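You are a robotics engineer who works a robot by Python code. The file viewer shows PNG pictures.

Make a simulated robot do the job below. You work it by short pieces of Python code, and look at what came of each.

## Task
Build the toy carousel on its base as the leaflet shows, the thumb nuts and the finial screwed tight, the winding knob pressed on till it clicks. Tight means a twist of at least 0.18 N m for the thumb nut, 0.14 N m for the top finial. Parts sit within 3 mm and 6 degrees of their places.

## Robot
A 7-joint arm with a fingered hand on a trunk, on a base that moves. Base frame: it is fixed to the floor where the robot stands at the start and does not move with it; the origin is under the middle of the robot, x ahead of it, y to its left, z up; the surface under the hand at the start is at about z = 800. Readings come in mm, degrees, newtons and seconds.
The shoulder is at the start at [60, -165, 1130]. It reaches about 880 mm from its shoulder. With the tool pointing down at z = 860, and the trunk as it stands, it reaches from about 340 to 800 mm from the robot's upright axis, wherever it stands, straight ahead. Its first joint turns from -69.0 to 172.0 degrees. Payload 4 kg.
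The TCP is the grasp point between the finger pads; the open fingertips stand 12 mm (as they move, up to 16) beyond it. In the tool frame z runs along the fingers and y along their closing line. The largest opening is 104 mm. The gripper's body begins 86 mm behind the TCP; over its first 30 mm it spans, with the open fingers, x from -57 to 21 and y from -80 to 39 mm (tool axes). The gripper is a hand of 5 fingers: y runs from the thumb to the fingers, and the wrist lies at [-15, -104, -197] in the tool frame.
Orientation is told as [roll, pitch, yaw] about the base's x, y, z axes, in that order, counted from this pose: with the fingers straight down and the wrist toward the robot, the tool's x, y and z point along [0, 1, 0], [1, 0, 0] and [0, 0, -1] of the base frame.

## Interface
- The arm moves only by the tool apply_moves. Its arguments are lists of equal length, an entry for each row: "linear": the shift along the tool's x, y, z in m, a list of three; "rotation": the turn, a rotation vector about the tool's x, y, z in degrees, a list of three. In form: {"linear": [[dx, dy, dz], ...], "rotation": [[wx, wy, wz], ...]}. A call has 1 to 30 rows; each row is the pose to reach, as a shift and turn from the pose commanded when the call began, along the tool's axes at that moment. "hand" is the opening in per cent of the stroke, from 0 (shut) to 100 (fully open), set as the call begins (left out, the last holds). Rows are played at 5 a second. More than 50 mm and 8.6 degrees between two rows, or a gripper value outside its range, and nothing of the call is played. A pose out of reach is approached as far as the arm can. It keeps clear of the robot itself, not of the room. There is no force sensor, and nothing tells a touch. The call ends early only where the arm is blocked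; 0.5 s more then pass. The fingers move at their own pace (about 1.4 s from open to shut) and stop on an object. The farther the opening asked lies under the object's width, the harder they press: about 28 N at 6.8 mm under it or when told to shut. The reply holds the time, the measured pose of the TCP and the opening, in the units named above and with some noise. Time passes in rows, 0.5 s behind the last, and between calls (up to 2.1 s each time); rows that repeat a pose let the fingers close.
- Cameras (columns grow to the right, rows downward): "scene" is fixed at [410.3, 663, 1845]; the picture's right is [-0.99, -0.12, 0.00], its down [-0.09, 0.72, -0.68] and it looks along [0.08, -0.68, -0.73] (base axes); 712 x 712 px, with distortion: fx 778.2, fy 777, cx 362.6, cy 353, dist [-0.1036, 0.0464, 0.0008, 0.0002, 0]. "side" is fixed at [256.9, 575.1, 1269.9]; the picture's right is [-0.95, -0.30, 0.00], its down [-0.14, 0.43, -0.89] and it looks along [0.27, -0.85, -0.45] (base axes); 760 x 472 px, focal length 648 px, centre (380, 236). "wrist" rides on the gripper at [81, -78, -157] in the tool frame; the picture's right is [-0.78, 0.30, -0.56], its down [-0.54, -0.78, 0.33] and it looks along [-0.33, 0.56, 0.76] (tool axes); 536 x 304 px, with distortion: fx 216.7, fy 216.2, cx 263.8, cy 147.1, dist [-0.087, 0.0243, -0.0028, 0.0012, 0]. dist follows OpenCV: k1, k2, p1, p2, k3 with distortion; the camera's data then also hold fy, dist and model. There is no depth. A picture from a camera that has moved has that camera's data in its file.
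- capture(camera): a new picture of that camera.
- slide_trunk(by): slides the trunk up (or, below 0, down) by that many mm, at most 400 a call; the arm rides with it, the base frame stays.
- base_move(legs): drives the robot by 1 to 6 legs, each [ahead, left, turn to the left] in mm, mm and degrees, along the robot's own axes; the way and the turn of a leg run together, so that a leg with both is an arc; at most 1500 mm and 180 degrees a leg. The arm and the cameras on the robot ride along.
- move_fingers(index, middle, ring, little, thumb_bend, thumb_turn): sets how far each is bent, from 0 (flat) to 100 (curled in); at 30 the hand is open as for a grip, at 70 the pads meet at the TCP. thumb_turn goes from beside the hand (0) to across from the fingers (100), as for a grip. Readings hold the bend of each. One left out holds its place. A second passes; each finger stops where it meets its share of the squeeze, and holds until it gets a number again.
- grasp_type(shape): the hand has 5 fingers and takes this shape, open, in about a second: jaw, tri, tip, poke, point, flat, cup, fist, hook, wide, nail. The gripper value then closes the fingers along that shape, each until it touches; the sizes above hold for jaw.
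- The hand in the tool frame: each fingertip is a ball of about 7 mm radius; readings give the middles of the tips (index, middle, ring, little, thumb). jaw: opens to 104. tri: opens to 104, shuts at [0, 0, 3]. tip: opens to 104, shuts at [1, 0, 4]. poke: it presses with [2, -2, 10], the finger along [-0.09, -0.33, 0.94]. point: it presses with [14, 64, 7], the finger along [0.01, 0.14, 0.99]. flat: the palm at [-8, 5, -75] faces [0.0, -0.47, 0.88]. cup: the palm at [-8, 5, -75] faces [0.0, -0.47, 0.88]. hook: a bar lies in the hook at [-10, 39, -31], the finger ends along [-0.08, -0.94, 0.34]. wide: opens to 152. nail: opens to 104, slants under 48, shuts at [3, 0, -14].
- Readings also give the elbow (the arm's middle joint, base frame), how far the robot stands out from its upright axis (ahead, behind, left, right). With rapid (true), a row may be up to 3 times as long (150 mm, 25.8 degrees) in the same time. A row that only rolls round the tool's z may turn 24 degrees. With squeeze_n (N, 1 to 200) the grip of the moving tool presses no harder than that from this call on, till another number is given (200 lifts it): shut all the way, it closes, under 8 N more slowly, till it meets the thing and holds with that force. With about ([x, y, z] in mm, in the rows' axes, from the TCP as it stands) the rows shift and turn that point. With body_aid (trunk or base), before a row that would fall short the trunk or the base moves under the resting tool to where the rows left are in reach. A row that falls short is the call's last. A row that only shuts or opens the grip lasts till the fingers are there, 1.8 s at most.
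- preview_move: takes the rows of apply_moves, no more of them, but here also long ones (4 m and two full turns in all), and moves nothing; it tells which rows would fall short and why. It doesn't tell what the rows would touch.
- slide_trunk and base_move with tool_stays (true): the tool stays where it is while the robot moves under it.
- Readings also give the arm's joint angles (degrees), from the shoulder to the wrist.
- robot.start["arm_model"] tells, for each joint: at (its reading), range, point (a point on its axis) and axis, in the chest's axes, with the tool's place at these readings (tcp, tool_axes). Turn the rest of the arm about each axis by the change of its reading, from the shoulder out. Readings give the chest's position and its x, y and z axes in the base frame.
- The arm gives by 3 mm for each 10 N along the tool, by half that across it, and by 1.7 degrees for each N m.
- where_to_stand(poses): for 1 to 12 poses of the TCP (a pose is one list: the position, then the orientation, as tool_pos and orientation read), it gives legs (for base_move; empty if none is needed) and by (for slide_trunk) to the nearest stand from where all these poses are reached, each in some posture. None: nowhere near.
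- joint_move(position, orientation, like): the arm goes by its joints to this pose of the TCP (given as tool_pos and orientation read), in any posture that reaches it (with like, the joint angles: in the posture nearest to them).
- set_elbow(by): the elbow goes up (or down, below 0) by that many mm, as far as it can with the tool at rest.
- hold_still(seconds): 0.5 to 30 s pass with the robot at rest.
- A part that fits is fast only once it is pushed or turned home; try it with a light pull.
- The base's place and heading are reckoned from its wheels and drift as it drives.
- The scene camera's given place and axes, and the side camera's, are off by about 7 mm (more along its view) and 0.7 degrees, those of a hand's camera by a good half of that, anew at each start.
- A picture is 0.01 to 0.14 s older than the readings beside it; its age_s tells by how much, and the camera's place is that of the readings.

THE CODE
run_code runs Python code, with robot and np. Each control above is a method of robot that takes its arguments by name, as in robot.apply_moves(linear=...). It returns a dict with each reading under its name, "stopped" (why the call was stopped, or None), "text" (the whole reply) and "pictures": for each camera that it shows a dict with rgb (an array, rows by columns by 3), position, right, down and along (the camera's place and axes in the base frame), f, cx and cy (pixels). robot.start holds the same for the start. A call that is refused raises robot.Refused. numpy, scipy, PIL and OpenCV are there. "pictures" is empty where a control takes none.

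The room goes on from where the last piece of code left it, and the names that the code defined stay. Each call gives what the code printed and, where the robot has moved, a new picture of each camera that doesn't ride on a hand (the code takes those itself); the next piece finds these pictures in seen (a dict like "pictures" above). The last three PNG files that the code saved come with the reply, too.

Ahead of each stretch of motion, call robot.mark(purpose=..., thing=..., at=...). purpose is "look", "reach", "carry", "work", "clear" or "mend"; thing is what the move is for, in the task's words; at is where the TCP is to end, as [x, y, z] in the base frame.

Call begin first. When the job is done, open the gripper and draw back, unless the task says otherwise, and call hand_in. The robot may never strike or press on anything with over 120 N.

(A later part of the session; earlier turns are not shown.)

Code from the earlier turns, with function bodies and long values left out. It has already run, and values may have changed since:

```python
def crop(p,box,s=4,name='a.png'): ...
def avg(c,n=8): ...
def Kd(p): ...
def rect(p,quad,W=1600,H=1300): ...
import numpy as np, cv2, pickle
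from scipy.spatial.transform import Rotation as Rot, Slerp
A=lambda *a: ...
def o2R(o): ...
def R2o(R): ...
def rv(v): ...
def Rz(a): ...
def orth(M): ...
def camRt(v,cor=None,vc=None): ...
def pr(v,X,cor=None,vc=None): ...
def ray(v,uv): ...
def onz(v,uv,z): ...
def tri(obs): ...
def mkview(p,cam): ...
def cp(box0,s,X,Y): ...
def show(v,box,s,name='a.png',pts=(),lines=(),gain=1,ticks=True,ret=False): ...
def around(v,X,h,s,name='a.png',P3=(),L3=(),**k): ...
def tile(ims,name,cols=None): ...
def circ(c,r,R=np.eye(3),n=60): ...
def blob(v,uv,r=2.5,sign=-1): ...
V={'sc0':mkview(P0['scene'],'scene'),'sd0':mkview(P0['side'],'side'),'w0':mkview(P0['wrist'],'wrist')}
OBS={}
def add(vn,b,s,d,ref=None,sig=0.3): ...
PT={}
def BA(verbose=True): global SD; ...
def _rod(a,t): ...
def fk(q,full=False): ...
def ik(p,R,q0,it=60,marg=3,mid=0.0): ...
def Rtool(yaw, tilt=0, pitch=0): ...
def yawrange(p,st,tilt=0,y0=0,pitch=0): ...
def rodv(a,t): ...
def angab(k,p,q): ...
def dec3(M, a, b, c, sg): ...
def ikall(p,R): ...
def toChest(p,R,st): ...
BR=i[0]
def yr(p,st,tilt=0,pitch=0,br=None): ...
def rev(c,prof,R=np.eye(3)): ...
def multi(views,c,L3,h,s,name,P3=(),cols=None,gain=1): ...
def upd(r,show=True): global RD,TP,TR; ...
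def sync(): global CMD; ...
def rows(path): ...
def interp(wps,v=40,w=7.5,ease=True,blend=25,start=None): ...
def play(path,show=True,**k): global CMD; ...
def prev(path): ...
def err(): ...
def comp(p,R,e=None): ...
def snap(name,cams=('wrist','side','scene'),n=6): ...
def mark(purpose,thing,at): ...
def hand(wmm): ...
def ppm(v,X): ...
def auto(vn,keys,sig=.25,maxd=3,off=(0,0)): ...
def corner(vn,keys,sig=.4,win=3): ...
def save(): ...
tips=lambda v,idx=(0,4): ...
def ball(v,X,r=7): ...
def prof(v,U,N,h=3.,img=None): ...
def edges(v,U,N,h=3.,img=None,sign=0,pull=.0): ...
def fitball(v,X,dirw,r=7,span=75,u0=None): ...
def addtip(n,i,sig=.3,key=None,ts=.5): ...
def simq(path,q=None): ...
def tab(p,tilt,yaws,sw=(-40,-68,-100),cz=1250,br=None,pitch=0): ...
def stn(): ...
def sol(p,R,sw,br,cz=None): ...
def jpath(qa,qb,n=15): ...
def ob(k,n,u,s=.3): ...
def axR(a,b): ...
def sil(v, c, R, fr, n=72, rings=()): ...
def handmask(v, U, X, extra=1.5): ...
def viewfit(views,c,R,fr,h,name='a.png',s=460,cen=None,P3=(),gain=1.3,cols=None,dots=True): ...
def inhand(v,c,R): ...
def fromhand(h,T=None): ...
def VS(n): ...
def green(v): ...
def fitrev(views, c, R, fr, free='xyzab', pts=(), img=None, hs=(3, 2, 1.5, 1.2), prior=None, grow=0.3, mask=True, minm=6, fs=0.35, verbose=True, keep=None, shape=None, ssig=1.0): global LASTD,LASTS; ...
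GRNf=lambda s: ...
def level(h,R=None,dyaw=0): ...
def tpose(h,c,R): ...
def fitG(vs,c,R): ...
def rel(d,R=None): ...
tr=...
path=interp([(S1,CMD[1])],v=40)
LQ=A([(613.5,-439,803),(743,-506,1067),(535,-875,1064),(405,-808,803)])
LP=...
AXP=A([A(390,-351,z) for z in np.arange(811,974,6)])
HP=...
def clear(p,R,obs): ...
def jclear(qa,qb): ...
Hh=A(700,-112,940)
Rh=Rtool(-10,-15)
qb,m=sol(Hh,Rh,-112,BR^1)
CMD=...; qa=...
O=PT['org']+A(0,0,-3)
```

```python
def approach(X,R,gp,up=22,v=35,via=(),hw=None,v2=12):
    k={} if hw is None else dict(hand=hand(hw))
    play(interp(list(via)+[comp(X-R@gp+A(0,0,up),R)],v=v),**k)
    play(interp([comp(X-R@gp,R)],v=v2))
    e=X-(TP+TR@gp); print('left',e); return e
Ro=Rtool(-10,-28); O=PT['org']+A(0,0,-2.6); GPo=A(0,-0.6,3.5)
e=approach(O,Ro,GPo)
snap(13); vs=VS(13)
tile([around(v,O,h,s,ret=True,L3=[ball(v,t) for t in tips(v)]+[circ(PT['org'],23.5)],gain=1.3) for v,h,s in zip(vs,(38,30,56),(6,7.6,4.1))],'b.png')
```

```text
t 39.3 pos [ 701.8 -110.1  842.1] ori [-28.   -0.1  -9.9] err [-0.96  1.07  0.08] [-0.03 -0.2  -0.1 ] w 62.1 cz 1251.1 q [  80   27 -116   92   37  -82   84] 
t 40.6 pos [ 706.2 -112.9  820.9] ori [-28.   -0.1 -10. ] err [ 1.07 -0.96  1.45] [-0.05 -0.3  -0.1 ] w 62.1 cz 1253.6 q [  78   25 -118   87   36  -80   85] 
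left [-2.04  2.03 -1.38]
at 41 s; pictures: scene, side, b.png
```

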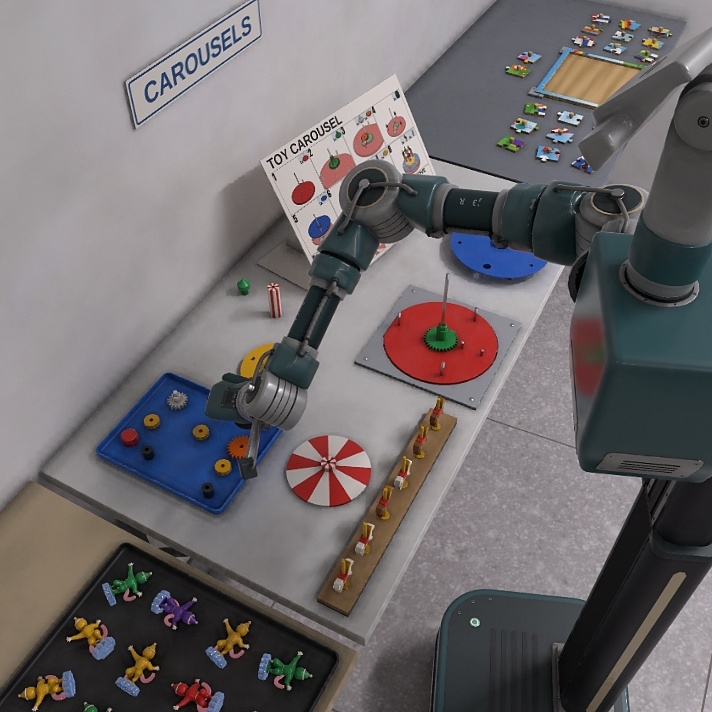

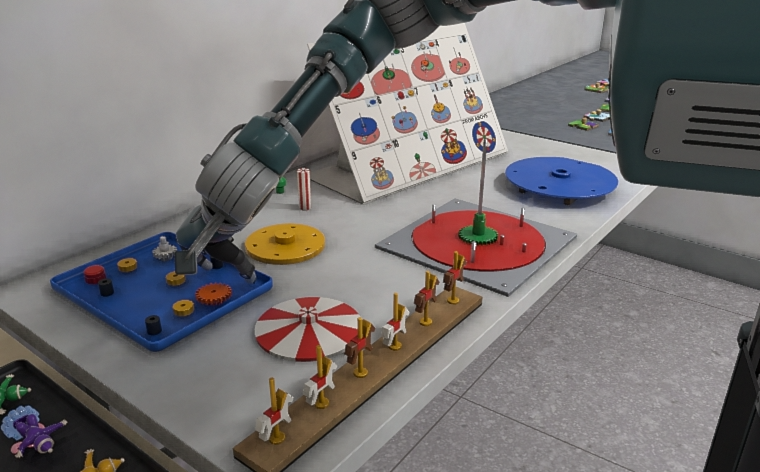

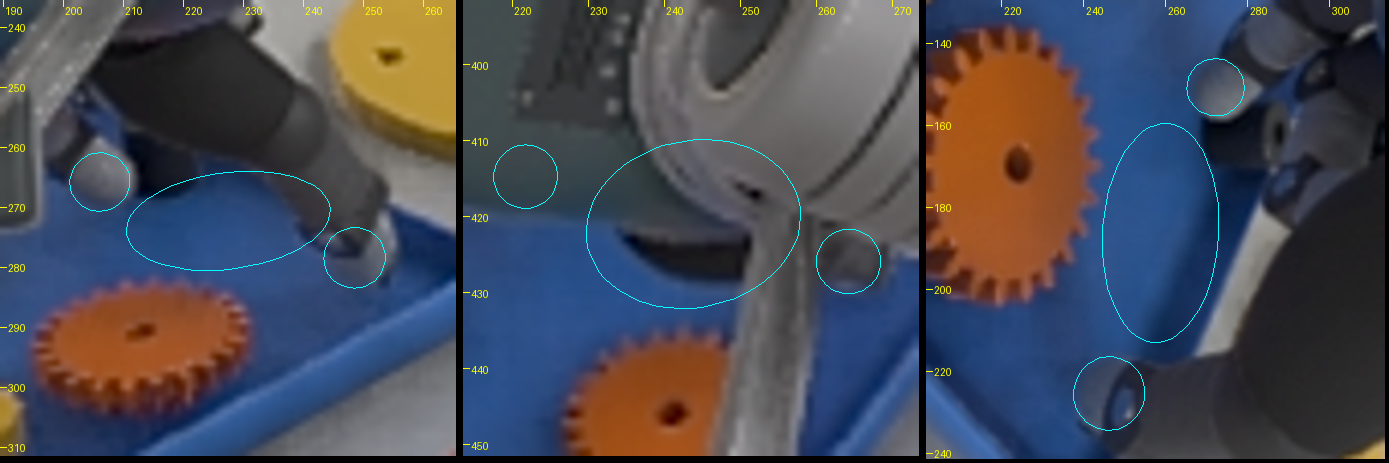

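```python
sd,sc,w=vs
X,e=tri([(sd,blob(sd,(213,291),3)),(sc,blob(sc,(241,446),3)),(w,blob(w,(224,170),6))]); print(X,e)
ORG=X
ks=['n1','n2','n3','s1','s2','s3','knob','wht']
TRAY=[t[0] for t in tr]; TRAY=A(TRAY+TRAY[:1])
show(sd,(40,220,290,360),5,'a.png',pts=[pr(sd,PT[k]) for k in ks]+[pr(sd,X)],lines=[pr(sd,TRAY)])
show(w,(60,20,360,304),4,'b.png',pts=[pr(w,PT[k]) for k in ks]+[pr(w,X)],lines=[pr(w,circ(X,23.5))],gain=1.3)
```

```text
[696.36 -61.89 819.42] [-0.26 -0.22 -0.31 -0.48 -0.34  0.21]
at 41 s; pictures: a.png, b.png
```

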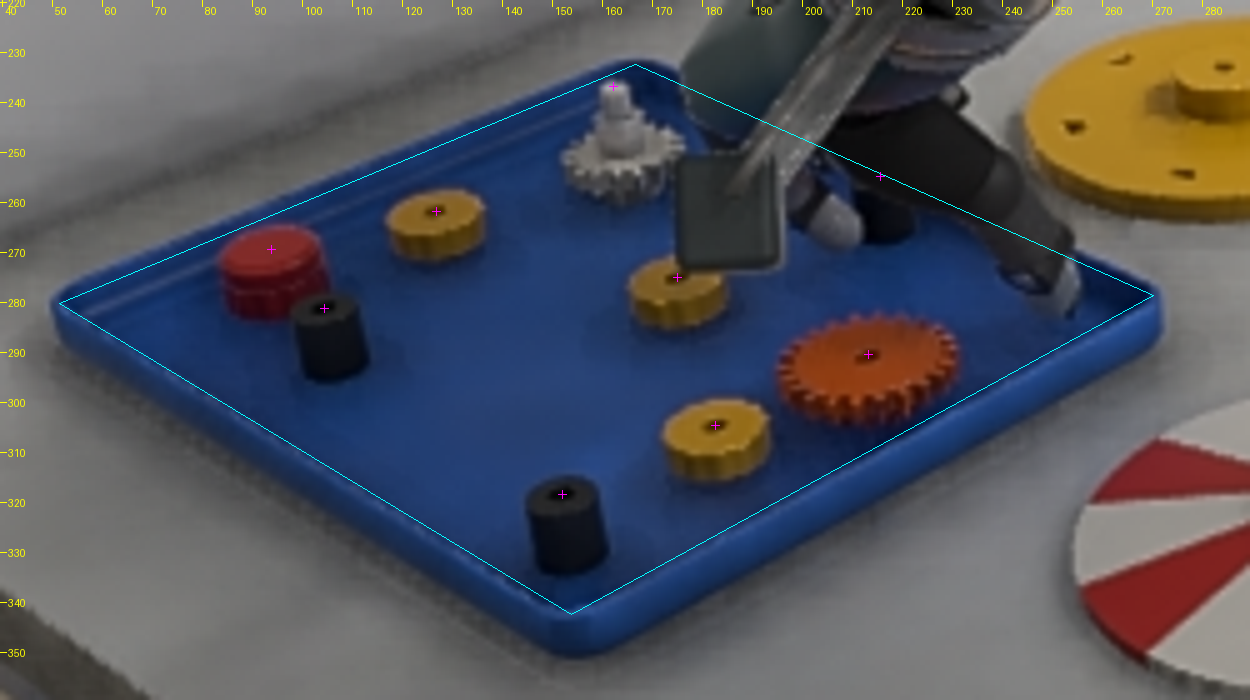

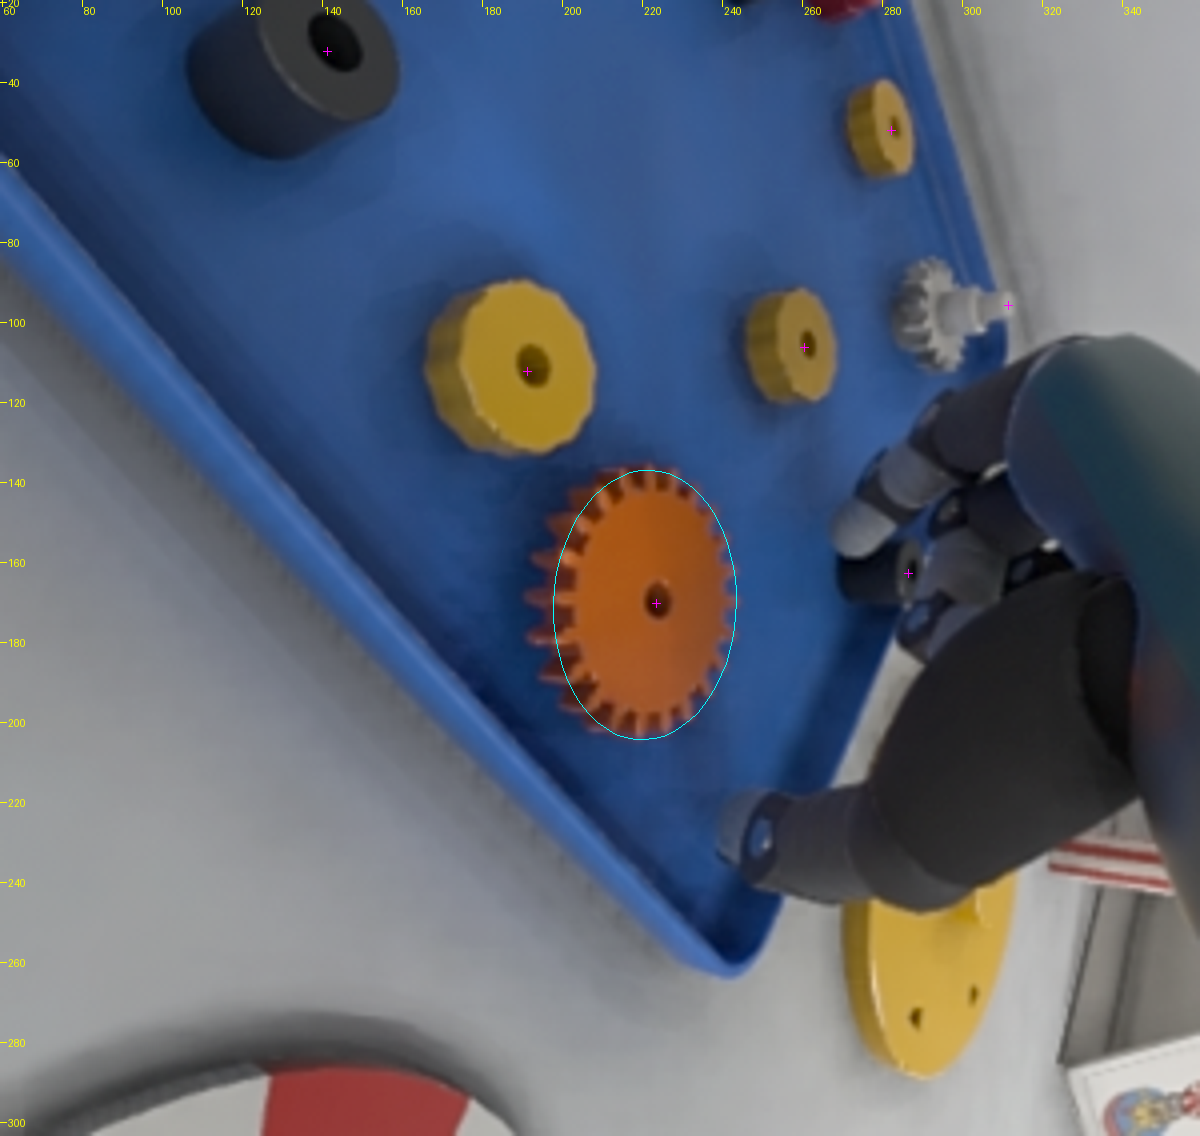

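```python
for k in ['org','grn']: OBS[k+'_old']=OBS.pop(k); PT[k+'_old']=PT.pop(k)
Ro2=Rtool(98,-28); O=ORG+A(0,0,-2.9)
mark('mend','orange gear',O)
path=interp([rel((0,0,22)),(CMD[0]+A(-3,15,32),Rtool(25,-28)),comp(O-Ro2@GPo+A(0,0,22),Ro2)],v=30,w=8.2)
r=prev(path)
if 'every row' in r['text']:
    play(path,hand=hand(59))
    snap(14); vs=VS(14)
    tile([around(v,O,h,s,ret=True,L3=[ball(v,t) for t in tips(v)]+[circ(ORG,23.5)],gain=1.3) for v,h,s in zip(vs,(38,30,56),(6,7.6,4.1))],'b.png')
```

```text
every row is in reach
fingertips at the last pose, as now bent (base frame): [[690.0, -23.0, 837.0], [680.0, -67.0, 886.0], [691.0, -68.0, 901.0], [698.0, -68.0, 912.0], [700.0, -99.0, 837.0]]
t 44.2 pos [692.7 -60.5 840.5] ori [-27.7  -0.1  98.2] err [-0.87  0.07  0.34] [0.01 0.02 0.1 ] w 58.9 cz 1250.2 q [  94   38 -138   90    3   13   37]
at 44 s; pictures: scene, side, b.png
```

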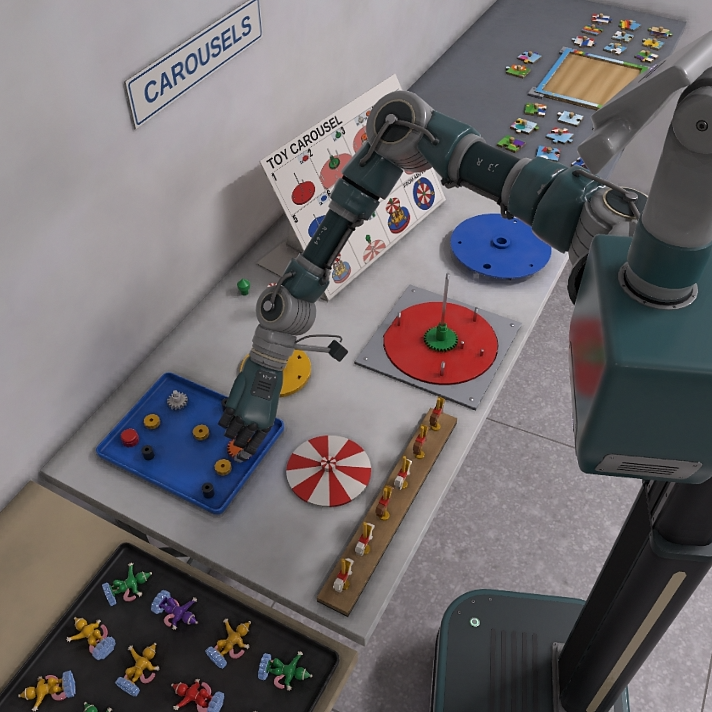

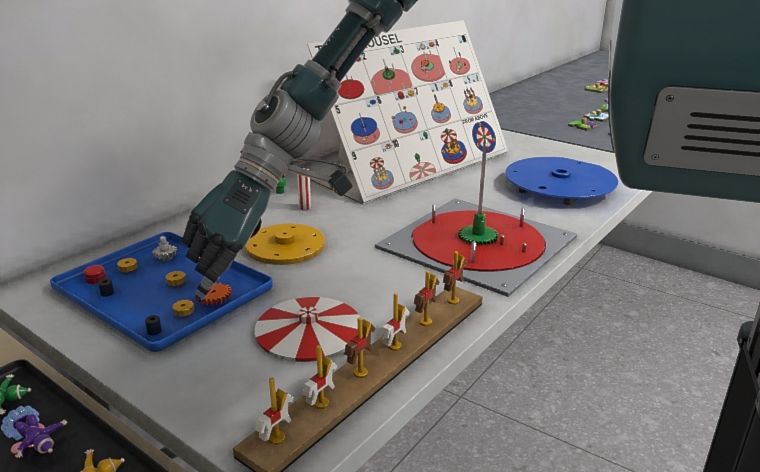

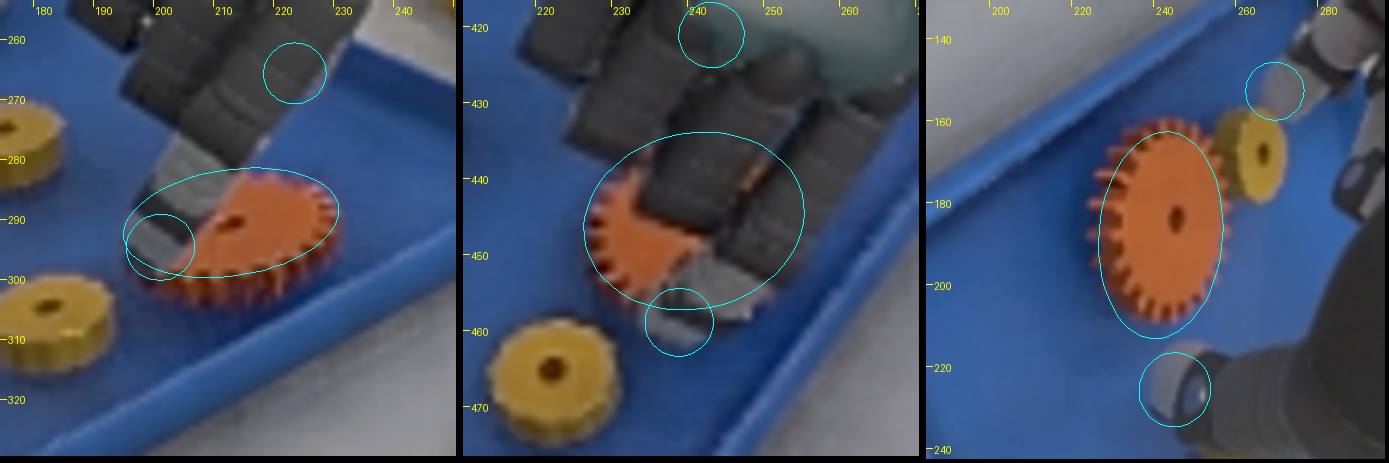

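```python
w=V['w14']; show(w,(0,0,536,304),2.7,'a.png',pts=[pr(w,PT[k]) for k in PT if k[0]!='@' and 'old' not in k]+[pr(w,ORG)])
for k in ['n1','n2','n3','s1','s2','s3']:
    u=pr(w,PT[k]); print(k,u,blob(w,blob(w,u,5),4)-u)
u=pr(w,ORG); print(blob(w,blob(w,u+A(1,-3),5),4)-u)
for v in VS(14):
    T=tips(v,(0,))[0]; print(fitball(v,T,TR@A(0,-.3,1))[0]-pr(v,T))
print(V['w14']['t'],TP+TR@A(81,-78,-157), [ (V[n]['T'][1].T@(V[n]['t']-V[n]['T'][0]), np.degrees(Rot.from_matrix((V['w1']['T'][1].T@V['w1']['R']).T@V[n]['T'][1].T@V[n]['R']).as_rotvec())) for n in ['w1','w6','w12','w13','w14']])
```

```text
n1 [286.9 283.7] [-8.79 -0.77]
n2 [263.73 245.89] [  2.72 -11.97]
n3 [265.   170.15] [ 1.84 -2.27]
s1 [300.44 235.07] [-18.19 -13.4 ]
s2 [285.43 149.18] [-0.77  0.22]
s3 [230.49 299.67] [0.87 4.6 ]
[ 2.45 -3.74]
[-0.06 -3.05]
[ 1.89 -3.62]
[3.64 0.39]
[ 560.6 -157.2  942.4] [ 560.63 -158.52  941.72] [(array([  82.83,  -80.02, -156.92]), array([0., 0., 0.])), (array([  80.33,  -80.29, -158.11]), array([-0.06, -0.12,  0.08])), (array([  81.36,  -79.32, -156.53]), array([-0.08,  0.09, -0.01])), (array([  81.5 ,  -79.57, -157.43]), array([-0.01, -0.03, -0.04])), (array([  80.55,  -76.69, -157.53]), array([-0.14, -0.03,  0.09]))]
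at 44 s; pictures: a.png
```

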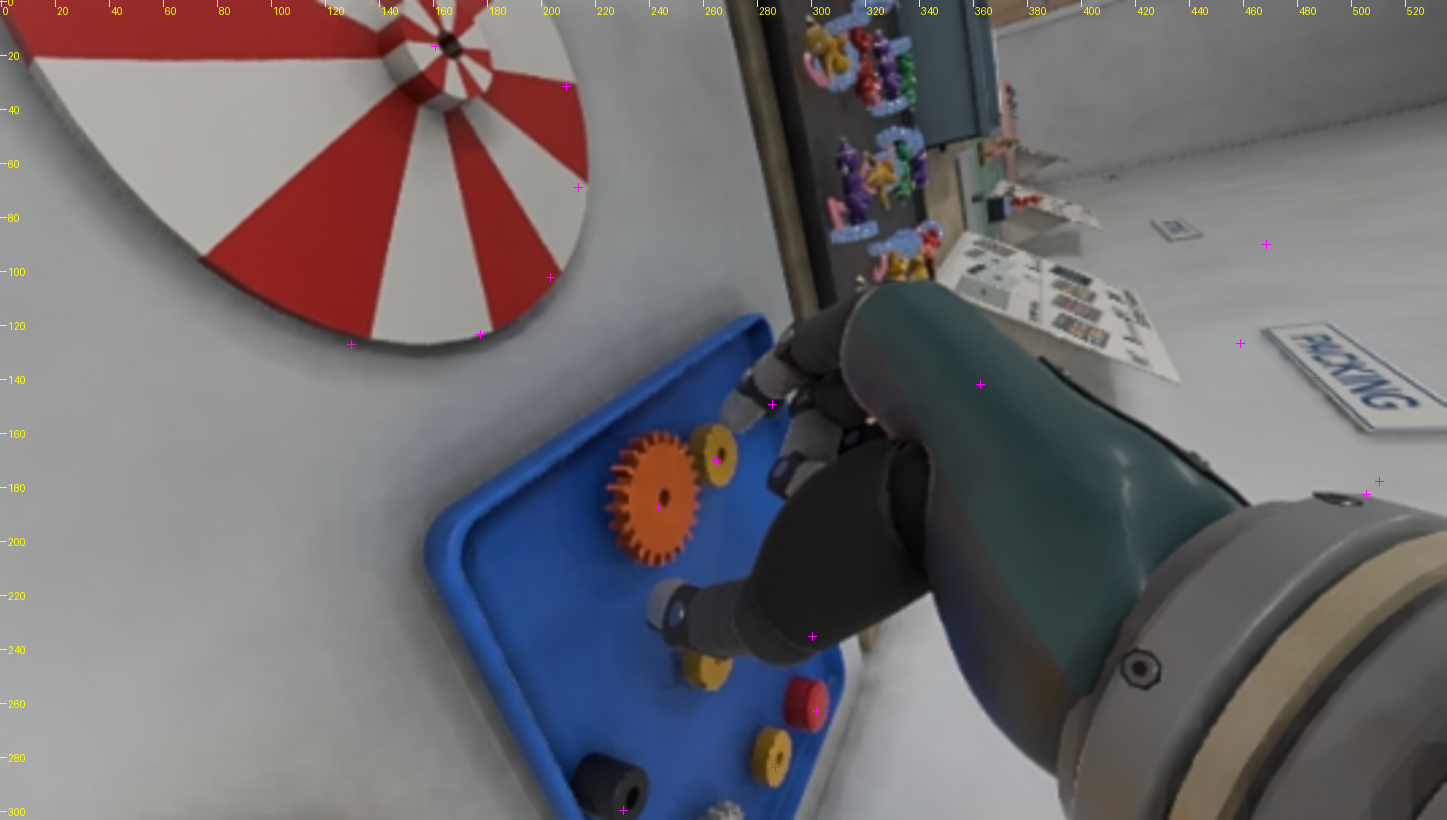

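```python
r=robot.capture(camera='wrist'); print(r['text'],r['taken'],r['pictures']['wrist']['position'],r['pictures']['wrist']['age_s'])
WN=[n for n in V if V[n]['cam']=='wrist' and 'T' in V[n]]
offs=A([V[n]['T'][1].T@(V[n]['t']-V[n]['T'][0]) for n in WN]); print(offs.mean(0),offs.std(0))
for n,o in zip(WN,offs):
    v=V[n]; print(n,'cam-tool dev (world)',v['T'][1]@(o-offs.mean(0)),'fit shift',v['R']@v['vc'][3:] if 'vc' in v else None)
```

```text
taken  [ 560.6 -157.2  942.4] 0.038
[  81.84  -78.51 -157.24] [0.96 1.27 0.87]
w1 cam-tool dev (world) [-1.51  1.   -0.32] fit shift [-0.01 -0.35 -0.29]
w2 cam-tool dev (world) [-0.02  0.77  0.47] fit shift [-0.58 -0.28  0.17]
w3 cam-tool dev (world) [-1.85 -0.44  1.55] fit shift [-0.08  0.28 -0.19]
w4 cam-tool dev (world) [ 2.13 -0.97  0.86] fit shift None
w5 cam-tool dev (world) [0.75 1.59 0.09] fit shift [ 0.51 -0.27  0.31]
w6 cam-tool dev (world) [-2.35 -0.83  0.01] fit shift [ 0.3  -0.03  0.12]
w7 cam-tool dev (world) [-0.4   0.03  0.97] fit shift None
w8 cam-tool dev (world) [ 0.6  -0.07 -1.13] fit shift None
w9 cam-tool dev (world) [ 0.5   1.83 -0.53] fit shift [-0.35 -0.04  0.14]
w10 cam-tool dev (world) [ 0.78 -1.3  -1.38] fit shift None
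w11 cam-tool dev (world) [ 1.4  -0.07  0.07] fit shift None
w12 cam-tool dev (world) [-0.91 -0.5  -0.56] fit shift [0.39 0.42 0.32]
w13 cam-tool dev (world) [-1.08 -0.02  0.32] fit shift None
w14 cam-tool dev (world) [0.74 1.94 0.86] fit shift None
at 44 s; pictures: none, as the robot has not moved
```

```python
ERRS={1:(0,0,0),2:(-1.37,1.34,-1.5),3:(-.56,2.34,-1.71),4:(-2.81,3.42,-.83),5:(-3.4,3.4,-.6),6:(1.97,3.23,-.4),7:(.23,2.19,-.9),8:(-.62,2.83,-.5),9:(.28,.83,.61),10:(-1.42,1.63,2.21),11:(-.71,2.08,1.),12:(1.4,.3,-.5),13:(1.07,-.96,1.45),14:(-.87,.07,.34)}
BIAS={1:None,2:(-1.4,1.9,-1.1),3:(-1.4,1.9,-1.1),4:(-2.,3.2,-.5),5:(-2.,3.2,-.5)}; BIAS.update({k:(0,2.2,0) for k in range(6,12)}); BIAS.update({k:(0,0,0) for k in (12,13,14)})
MT=offs.mean(0); MR=Rot.from_matrix([V[n]['T'][1].T@V[n]['R'] for n in WN]).mean().as_matrix()
def fuse(rd,cam,cmd,wc=(4.,1.)):
    Rc=cam[1]@MR.T; Rs=[rd[1],Rc]+([cmd[1]] if cmd is not None else []); R=Rot.from_matrix(Rs).mean(weights=[1,1,wc[1]][:len(Rs)]).as_matrix()
    pc=cam[0]-R@MT
    p=(rd[0]+pc)/2 if cmd is None else (1.56*rd[0]+1.56*pc+wc[0]*cmd[0])/(3.12+wc[0])
    return p,R
for i in range(1,15):
    w=V['w%d'%i]
    if 'raw' not in w: w['raw']=(w['T'],(w['t'].copy(),w['R'].copy()))
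    rd,cam=w['raw']; cmd=None if BIAS[i] is None else (rd[0]-A(ERRS[i])+A(BIAS[i]),rd[1])
    T=fuse(rd,cam,cmd,(4,0))
    for k in ('w','sd','sc'): V[k+str(i)]['T']=T
    w['t']=T[0]+T[1]@MT; w['R']=T[1]@MR
def snap(name,n=6,free=True):
    global TF
    out=[]
    for c in ('side','scene','wrist'): out.append(mkview(avg(c,n),c))
    w=out[2]; w['raw']=((TP.copy(),TR.copy()),(w['t'].copy(),w['R'].copy()))
    T=fuse(*w['raw'],CMD if free else None); TF=T; w['t']=T[0]+T[1]@MT; w['R']=T[1]@MR
    for k,v in zip(('sd','sc','w'),out): v['T']=T; v['cmd']=CMD; v['tips']=A(RD['fingertips']); V[k+str(name)]=v
    return out
w=V['w14']
ob('org2','w13',blob(V['w13'],(224,170),6)); ob('org2','sd13',blob(V['sd13'],(213,291),3)); ob('org2','sc13',blob(V['sc13'],(241,446),3)); ob('org2','w14',blob(w,(245.3,184),4.5))
auto('w13',['n1','n2','n3','s3'],maxd=3,sig=.35); ob('s2','w13',blob(V['w13'],(143,30),10),.6)
ob('n3','w14',blob(w,(266.8,168),3.5)); ob('s3','w14',blob(w,(233.5,294),4),.4); ob('can','w14',blob(w,(166,16),6),.7)
for k,u in dict(c10=(137,125),c9=(182.5,122),c8=(207.5,100.5),c7=(217.3,67),c6=(212.7,30),c11=(74,95.5)).items(): print(k,pr(w,PT[k])-u); ob(k,'w14',u,.8)
VSIG=A(.08,.08,.08,.6,.6,.6); BA()
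for n in WN:
    if 'vc' in V[n]: print(n,V[n]['vc'][:3],V[n]['R']@V[n]['vc'][3:])
for k in ['org2','tip','axb','stA','stB','stC','idl','pin','wht','s1','s2','s3','n1','n2','n3','knob']: print(k,PT[k],SD[k])
```

```text
miss n1 [5.42 3.62]
miss s3 [-9.91 -3.1 ]
c10 [42.28 -2.65]
c9 [ 22.48 -20.51]
c8 [  7.87 -32.38]
c7 [ -6.61 -35.88]
c6 [-21.04 -41.77]
c11 [58.05 30.07]
rms px 4.911147610805544 n 506 chi 28.265796200592984
scene [-0.09 -0.03 -0.18  2.77 -0.56  6.53] +- [0.09 0.09 0.06 1.96 2.08 1.61]
side [ 0.12 -0.21 -0.2   1.07 -2.6  -8.09] +- [0.08 0.08 0.06 1.3  1.31 1.12]
wrist [-0.13 -0.29  0.19 -0.16  1.35 -1.91] +- [0.07 0.08 0.07 0.39 0.37 0.55]
outl [('org_old', 'w5', np.float64(1.0)), ('c6', 'w14', np.float64(-19.25)), ('c6', 'w14', np.float64(-41.75)), ('c7', 'w14', np.float64(-5.02)), ('c7', 'w14', np.float64(-36.17)), ('c8', 'w14', np.float64(9.28)), ('c8', 'w14', np.float64(-33.02)), ('c9', 'w14', np.float64(24.1)), ('c9', 'w14', np.float64(-21.41)), ('c10', 'w14', np.float64(44.36)), ('c10', 'w14', np.float64(-3.75)), ('c11', 'w14', np.float64(61.07)), ('c11', 'w14', np.float64(28.38))]
w1 [-0.01 -0.    0.02] [ 0.09 -0.09 -0.35]
w2 [-0.02  0.02 -0.03] [-0.27 -0.17  0.23]
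w3 [-0.01 -0.04 -0.02] [-0.3   0.36  0.24]
w5 [0.07 0.02 0.01] [0.39 0.05 0.25]
w6 [-0.01 -0.04 -0.03] [-0.03 -0.04  0.01]
w9 [-0.01  0.03  0.03] [ 0.08  0.1  -0.08]
w12 [0.02 0.02 0.03] [ 0.69 -0.13  0.1 ]
w13 [-0.03  0.02 -0.01] [-0.33 -0.65  0.15]
w14 [-0.02  0.    0.02] [-0.37 -0.5   0.41]
org2 [695.13 -60.36 819.57] [0.4  0.41 0.5 ]
tip [ 389.61 -350.51  972.68] [0.58 0.56 0.74]
axb [ 389.59 -350.51  811.56] [0.58 0.56 1.04]
stA [ 382.14 -264.92  843.12] [0.55 0.52 0.81]
stB [ 470.01 -377.57  843.12] [0.98 1.64 0.83]
stC [ 328.56 -410.06  843.11] [0.62 0.72 0.83]
idl [ 349.76 -335.44  825.64] [0.59 0.57 1.08]
pin [ 314.12 -322.55  823.09] [0.6  0.59 1.11]
wht [ 826.71 -141.06  841.73] [1.2  1.4  1.37]
s1 [845.67 -31.01 823.52] [0.5  0.42 0.49]
s2 [729.39  26.21 823.5 ] [0.4  0.36 0.48]
s3 [ 741.14 -144.63  823.57] [0.41 0.41 0.48]
n1 [859.34 -95.05 817.65] [0.58 0.52 0.5 ]
n2 [770.5  -83.76 817.66] [0.43 0.4  0.5 ]
n3 [716.84 -20.52 817.62] [0.38 0.34 0.48]
knob [885.09 -56.68 820.99] [1.24 1.21 1.32]
at 44 s; pictures: none, as the robot has not moved
```

```python
for k in ['c6','c7','c8','c9','c10','c11']: OBS[k].pop('w14')
for k,u in dict(c11=(137,125),c10=(182.5,122),c9=(207.5,100.5),c8=(217.3,67),c7=(212.7,30),c0=(74,95.5)).items(): ob(k,'w14',u,.8)
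BA(); print(PT['org2'],V['w14']['R']@V['w14']['vc'][3:])
O=PT['org2']+A(0,0,-2.9)
play(interp([(O-Ro2@GPo,Ro2)],v=12))
vs=snap(15)
tile([around(v,O,h,s,ret=True,L3=[ball(v,t) for t in tips(v)]+[circ(PT['org2'],23.5)],gain=1.3) for v,h,s in zip(vs,(38,30,56),(6,7.6,4.1))],'b.png')
```

```text
rms px 0.2434761763415001 n 506 chi 0.21193733369166623
scene [-0.09 -0.02 -0.21  2.64 -0.68  6.51] +- [0.09 0.09 0.06 1.95 2.08 1.61]
side [ 0.11 -0.21 -0.23  1.05 -2.88 -8.06] +- [0.08 0.08 0.06 1.3  1.31 1.12]
wrist [-0.16 -0.3   0.18 -0.15  1.18 -1.88] +- [0.07 0.08 0.07 0.39 0.36 0.54]
outl [('org_old', 'w5', np.float64(0.98))]
[695.11 -60.36 819.52] [-0.44 -0.43  0.32]
t 45.0 pos [692.9 -60.2 819.1] ori [-28.   -0.1  98. ] err [-0.5  -0.2  -0.61] [0.1  0.01 0.  ] w 58.9 cz 1250.2 q [  90   38 -136   87    3   12   35]
at 45 s; pictures: scene, side, b.png
```

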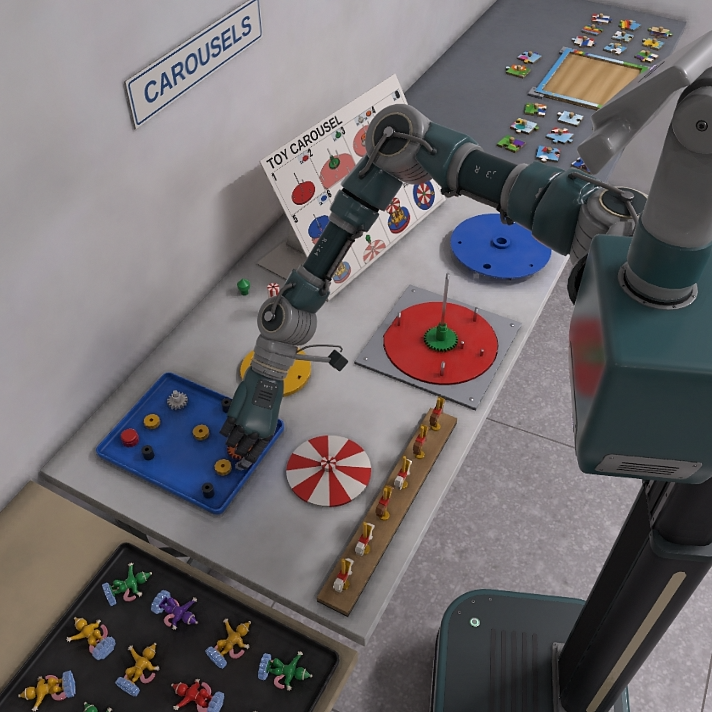

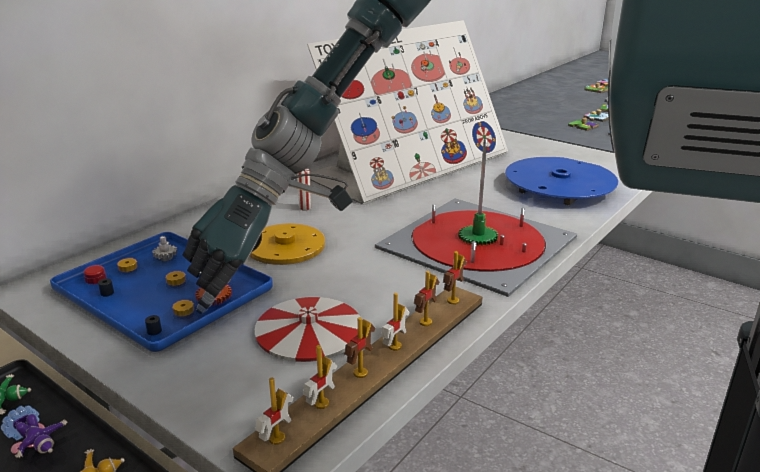

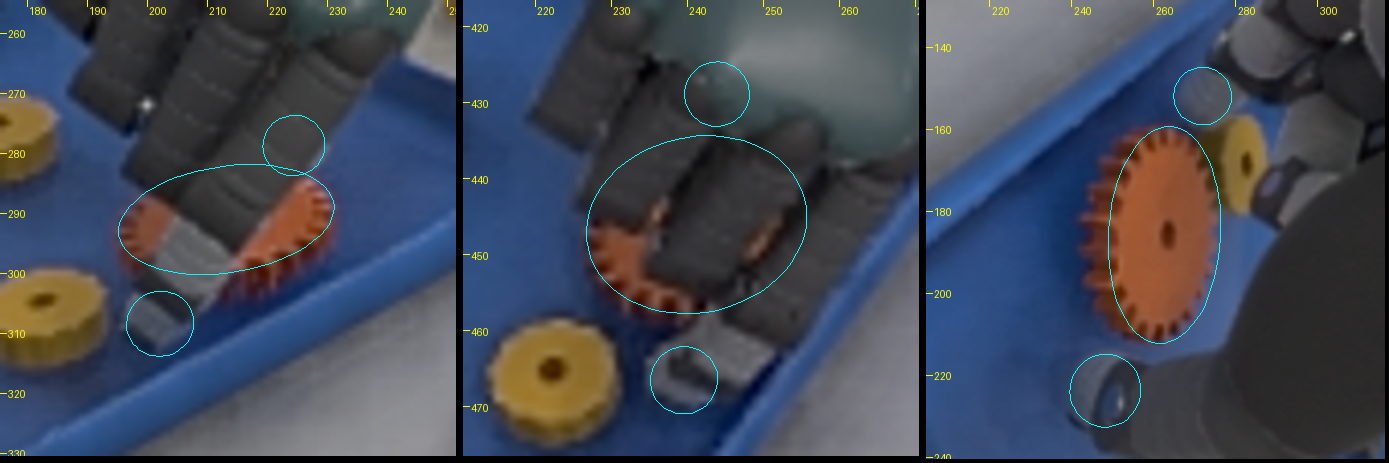

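```python
HORSE=np.concatenate([[PT['H%d'%i]-A(0,0,d) for d in (0,15,30)] for i in range(1,7)])
def pclear(path,obs=None):
    o=dict(leaf=LP,axle=AXP,horse=HORSE) if obs is None else obs
    return {k:round(min(clear(p,R,X) for p,R in path)) for k,X in o.items()}
play([CMD],hand=0,squeeze_n=15); print(RD['fingertips'])
IDL=PT['idl'].copy(); Ri=Rtool(68,-28)
path=interp([rel((0,0,25)),(A(640,-85,905),Rtool(90,-28)),(A(420,-205,925),Rtool(72,-28)),(A(345,-265,905),Ri),(A(IDL[0]-6,IDL[1]+8,856)-Ri@GPo,Ri)],v=38)
print(len(path),pclear(path)); r=prev(path)
vs=snap(16)
tile([around(v,O,h,s,ret=True,L3=[ball(v,t) for t in tips(v)]+[circ(PT['org2'],23.5)],gain=1.3) for v,h,s in zip(vs,(38,30,56),(6,7.6,4.1))],'b.png')
```

```text
t 46.5 pos [693.1 -60.  819.6] ori [-28.   -0.2  98. ] err [-0.3  -0.   -0.11] [ 0.2   0.03 -0.  ] w 39.3 cz 1250.2 q [  90   38 -136   87    3   12   35] 
[[0.0, 25.8, 4.5], [-9.3, -3.7, -52.3], [-25.4, -7.0, -60.0], [-36.2, -8.1, -66.0], [0.6, -29.3, 2.8]]
16 {'leaf': 259, 'axle': 38, 'horse': 51}
every row is in reach
fingertips at the last pose, as now bent (base frame): [[354.0, -303.0, 856.0], [326.0, -324.0, 909.0], [334.0, -330.0, 924.0], [340.0, -334.0, 934.0], [333.0, -354.0, 856.0]]
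at 47 s; pictures: scene, side, b.png
```

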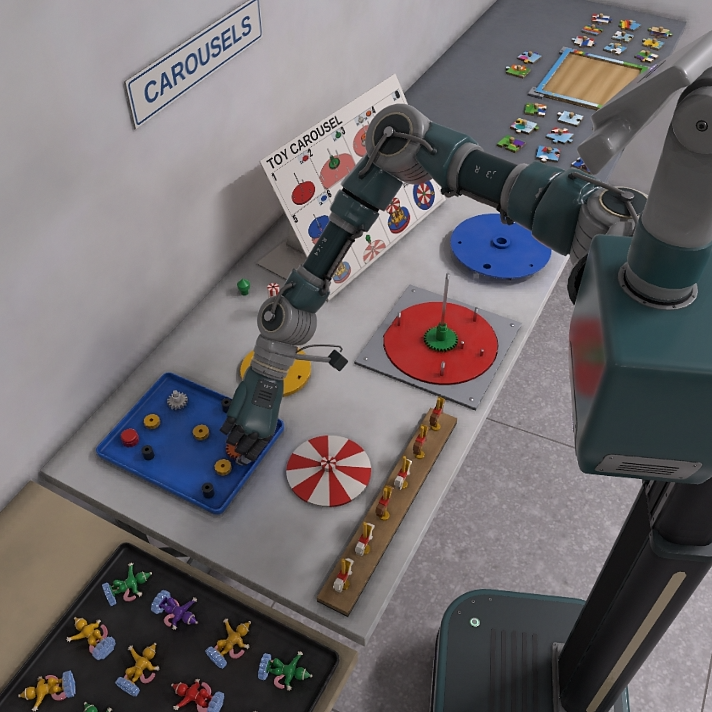

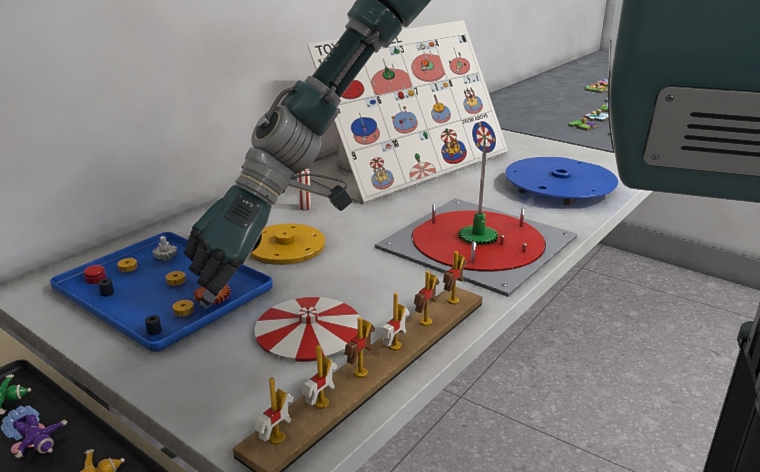

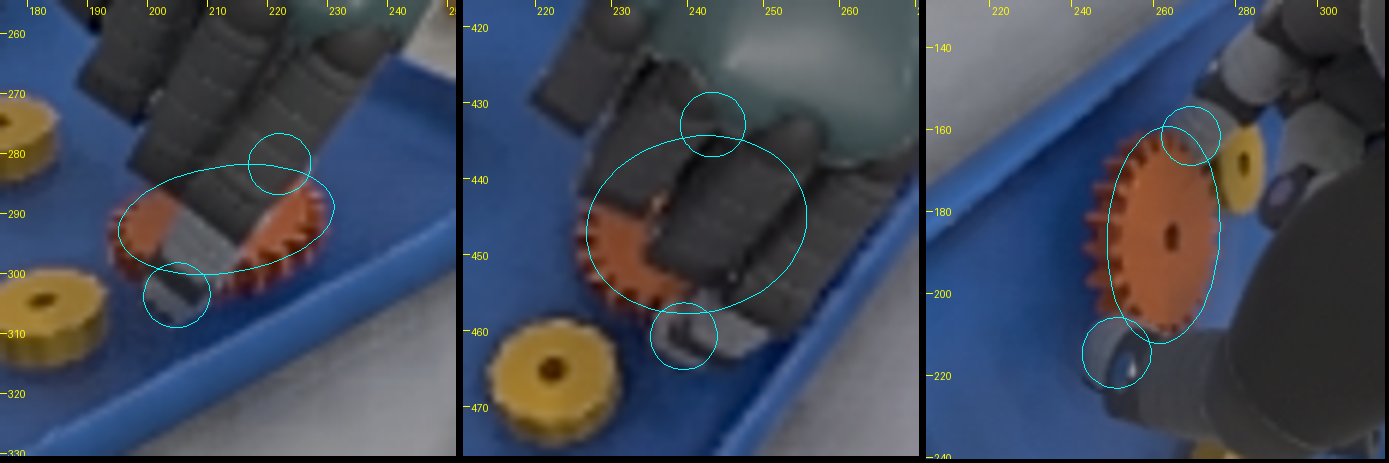

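```python
mark('carry','orange gear',(IDL[0],IDL[1],822))
play(path); print(RD['elbow'])
vs=snap(17); cen=IDL+A(0,0,15)
tile(multi(vs,cen,[],55,700,None,P3=[IDL,PT['pin']],gain=1.3),'a.png',2)
```

```text
t 51.5 pos [ 344.  -326.7  858.7] ori [-28.1  -0.3  67.9] err [ 1.47 -0.43 -0.39] [ 0.24 -0.21 -0.1 ] w 38.6 cz 1252.4 q [  25  111 -100  125 -123  -24  133] 
[140.7, -449.6, 1342.6]
at 52 s; pictures: scene, side, a.png
```

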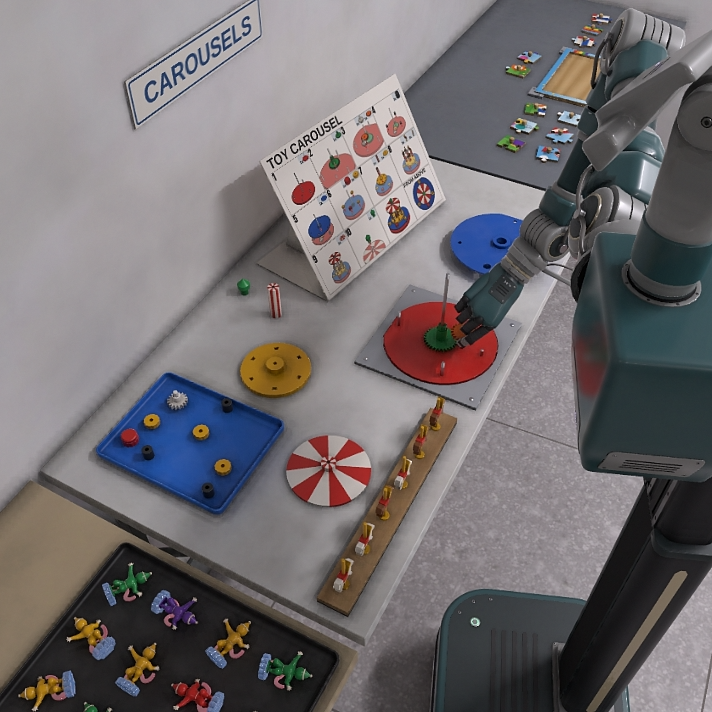

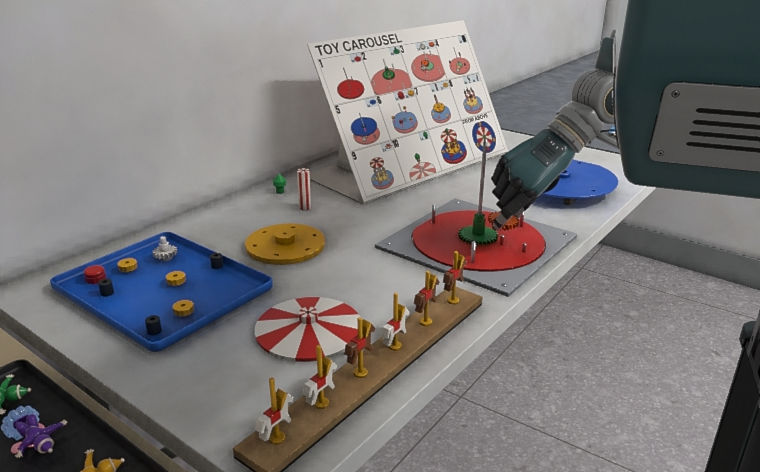

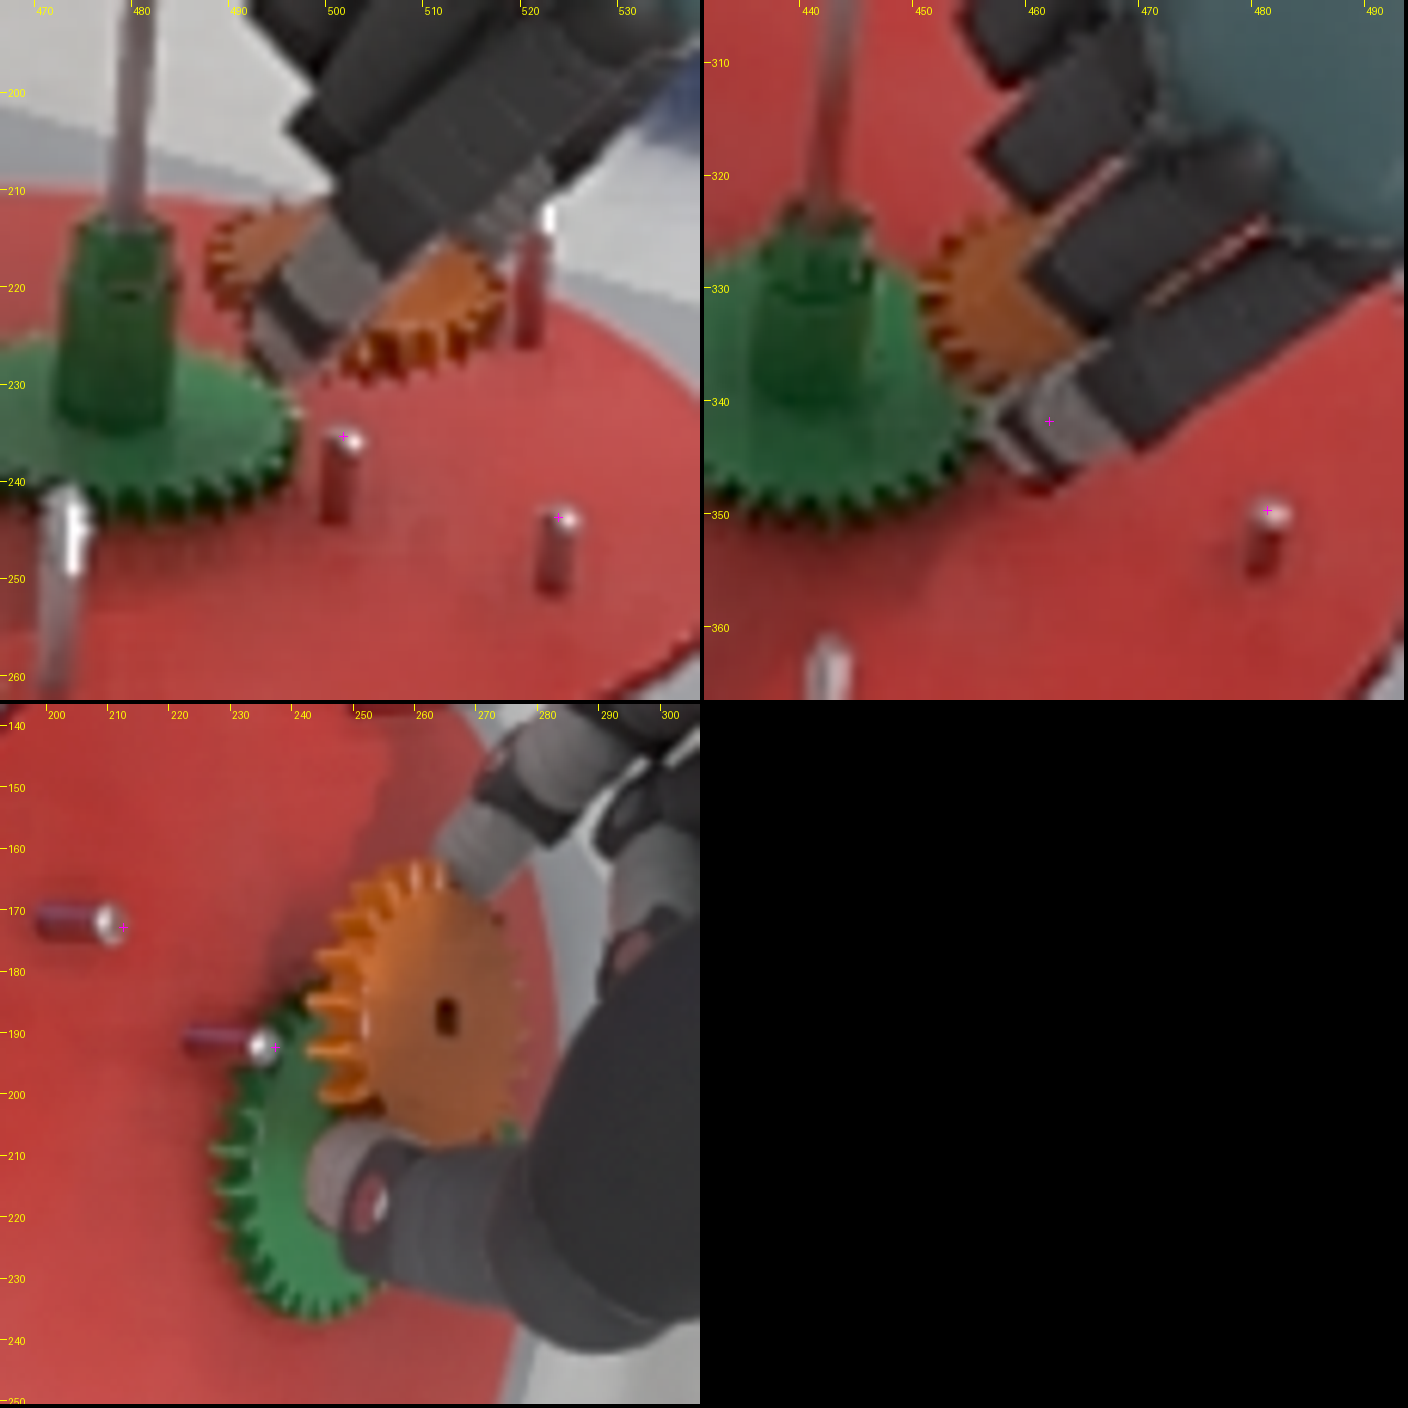

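```python
def orange(v):
    a=v['rgb'].astype(float); return 200*np.clip(a[...,1]-a[...,2],-5,None)/(a[...,0]+25)*np.clip((a[...,0]-a[...,1]+10)/25,0,1)
sd,sc,w=vs
ORGF=[(23.3,-5.5,23.3,0),(13.5,-11.5,13.5,-5.5)]
c0=TF[0]+TF[1]@A(0,-2,3.5)+A(0,0,2.7)
pts=[(w,(0,0,0),blob(w,(265.2,187.5),4),.15)]
c,R=fitrev(vs,c0,axR(0,-8),ORGF,pts=pts,hs=(3,3,2,1.5),fs=.6,grow=.5,mask=('scene','wrist'),img=orange,minm=5,keep=lambda v,L,U,N:(np.abs((axR(0,0)@L.T).T@TF[1][:,1])<17)|(v['cam']=='wrist'))
ims=viewfit(vs,c,R,ORGF,36,None,P3=[c,IDL,PT['pin']],cen=c-A(0,0,8))
for v in vs:
    o=np.clip(orange(v)*2.5,0,255).astype(np.uint8); v2=dict(v); v2['rgb']=np.dstack([o]*3); ims+=multi([v2],c-A(0,0,8),[],36,460,None)
tile(ims,'a.png',3)
```

```text
fit c [ 349.69 -328.77  857.24] axis [-3.61  1.77] g [-0.33 -0.    0.23] sd [0.52 0.14 0.34 2.19 1.52] n [40, 57] med [0.47, 0.78]
at 52 s; pictures: a.png
```

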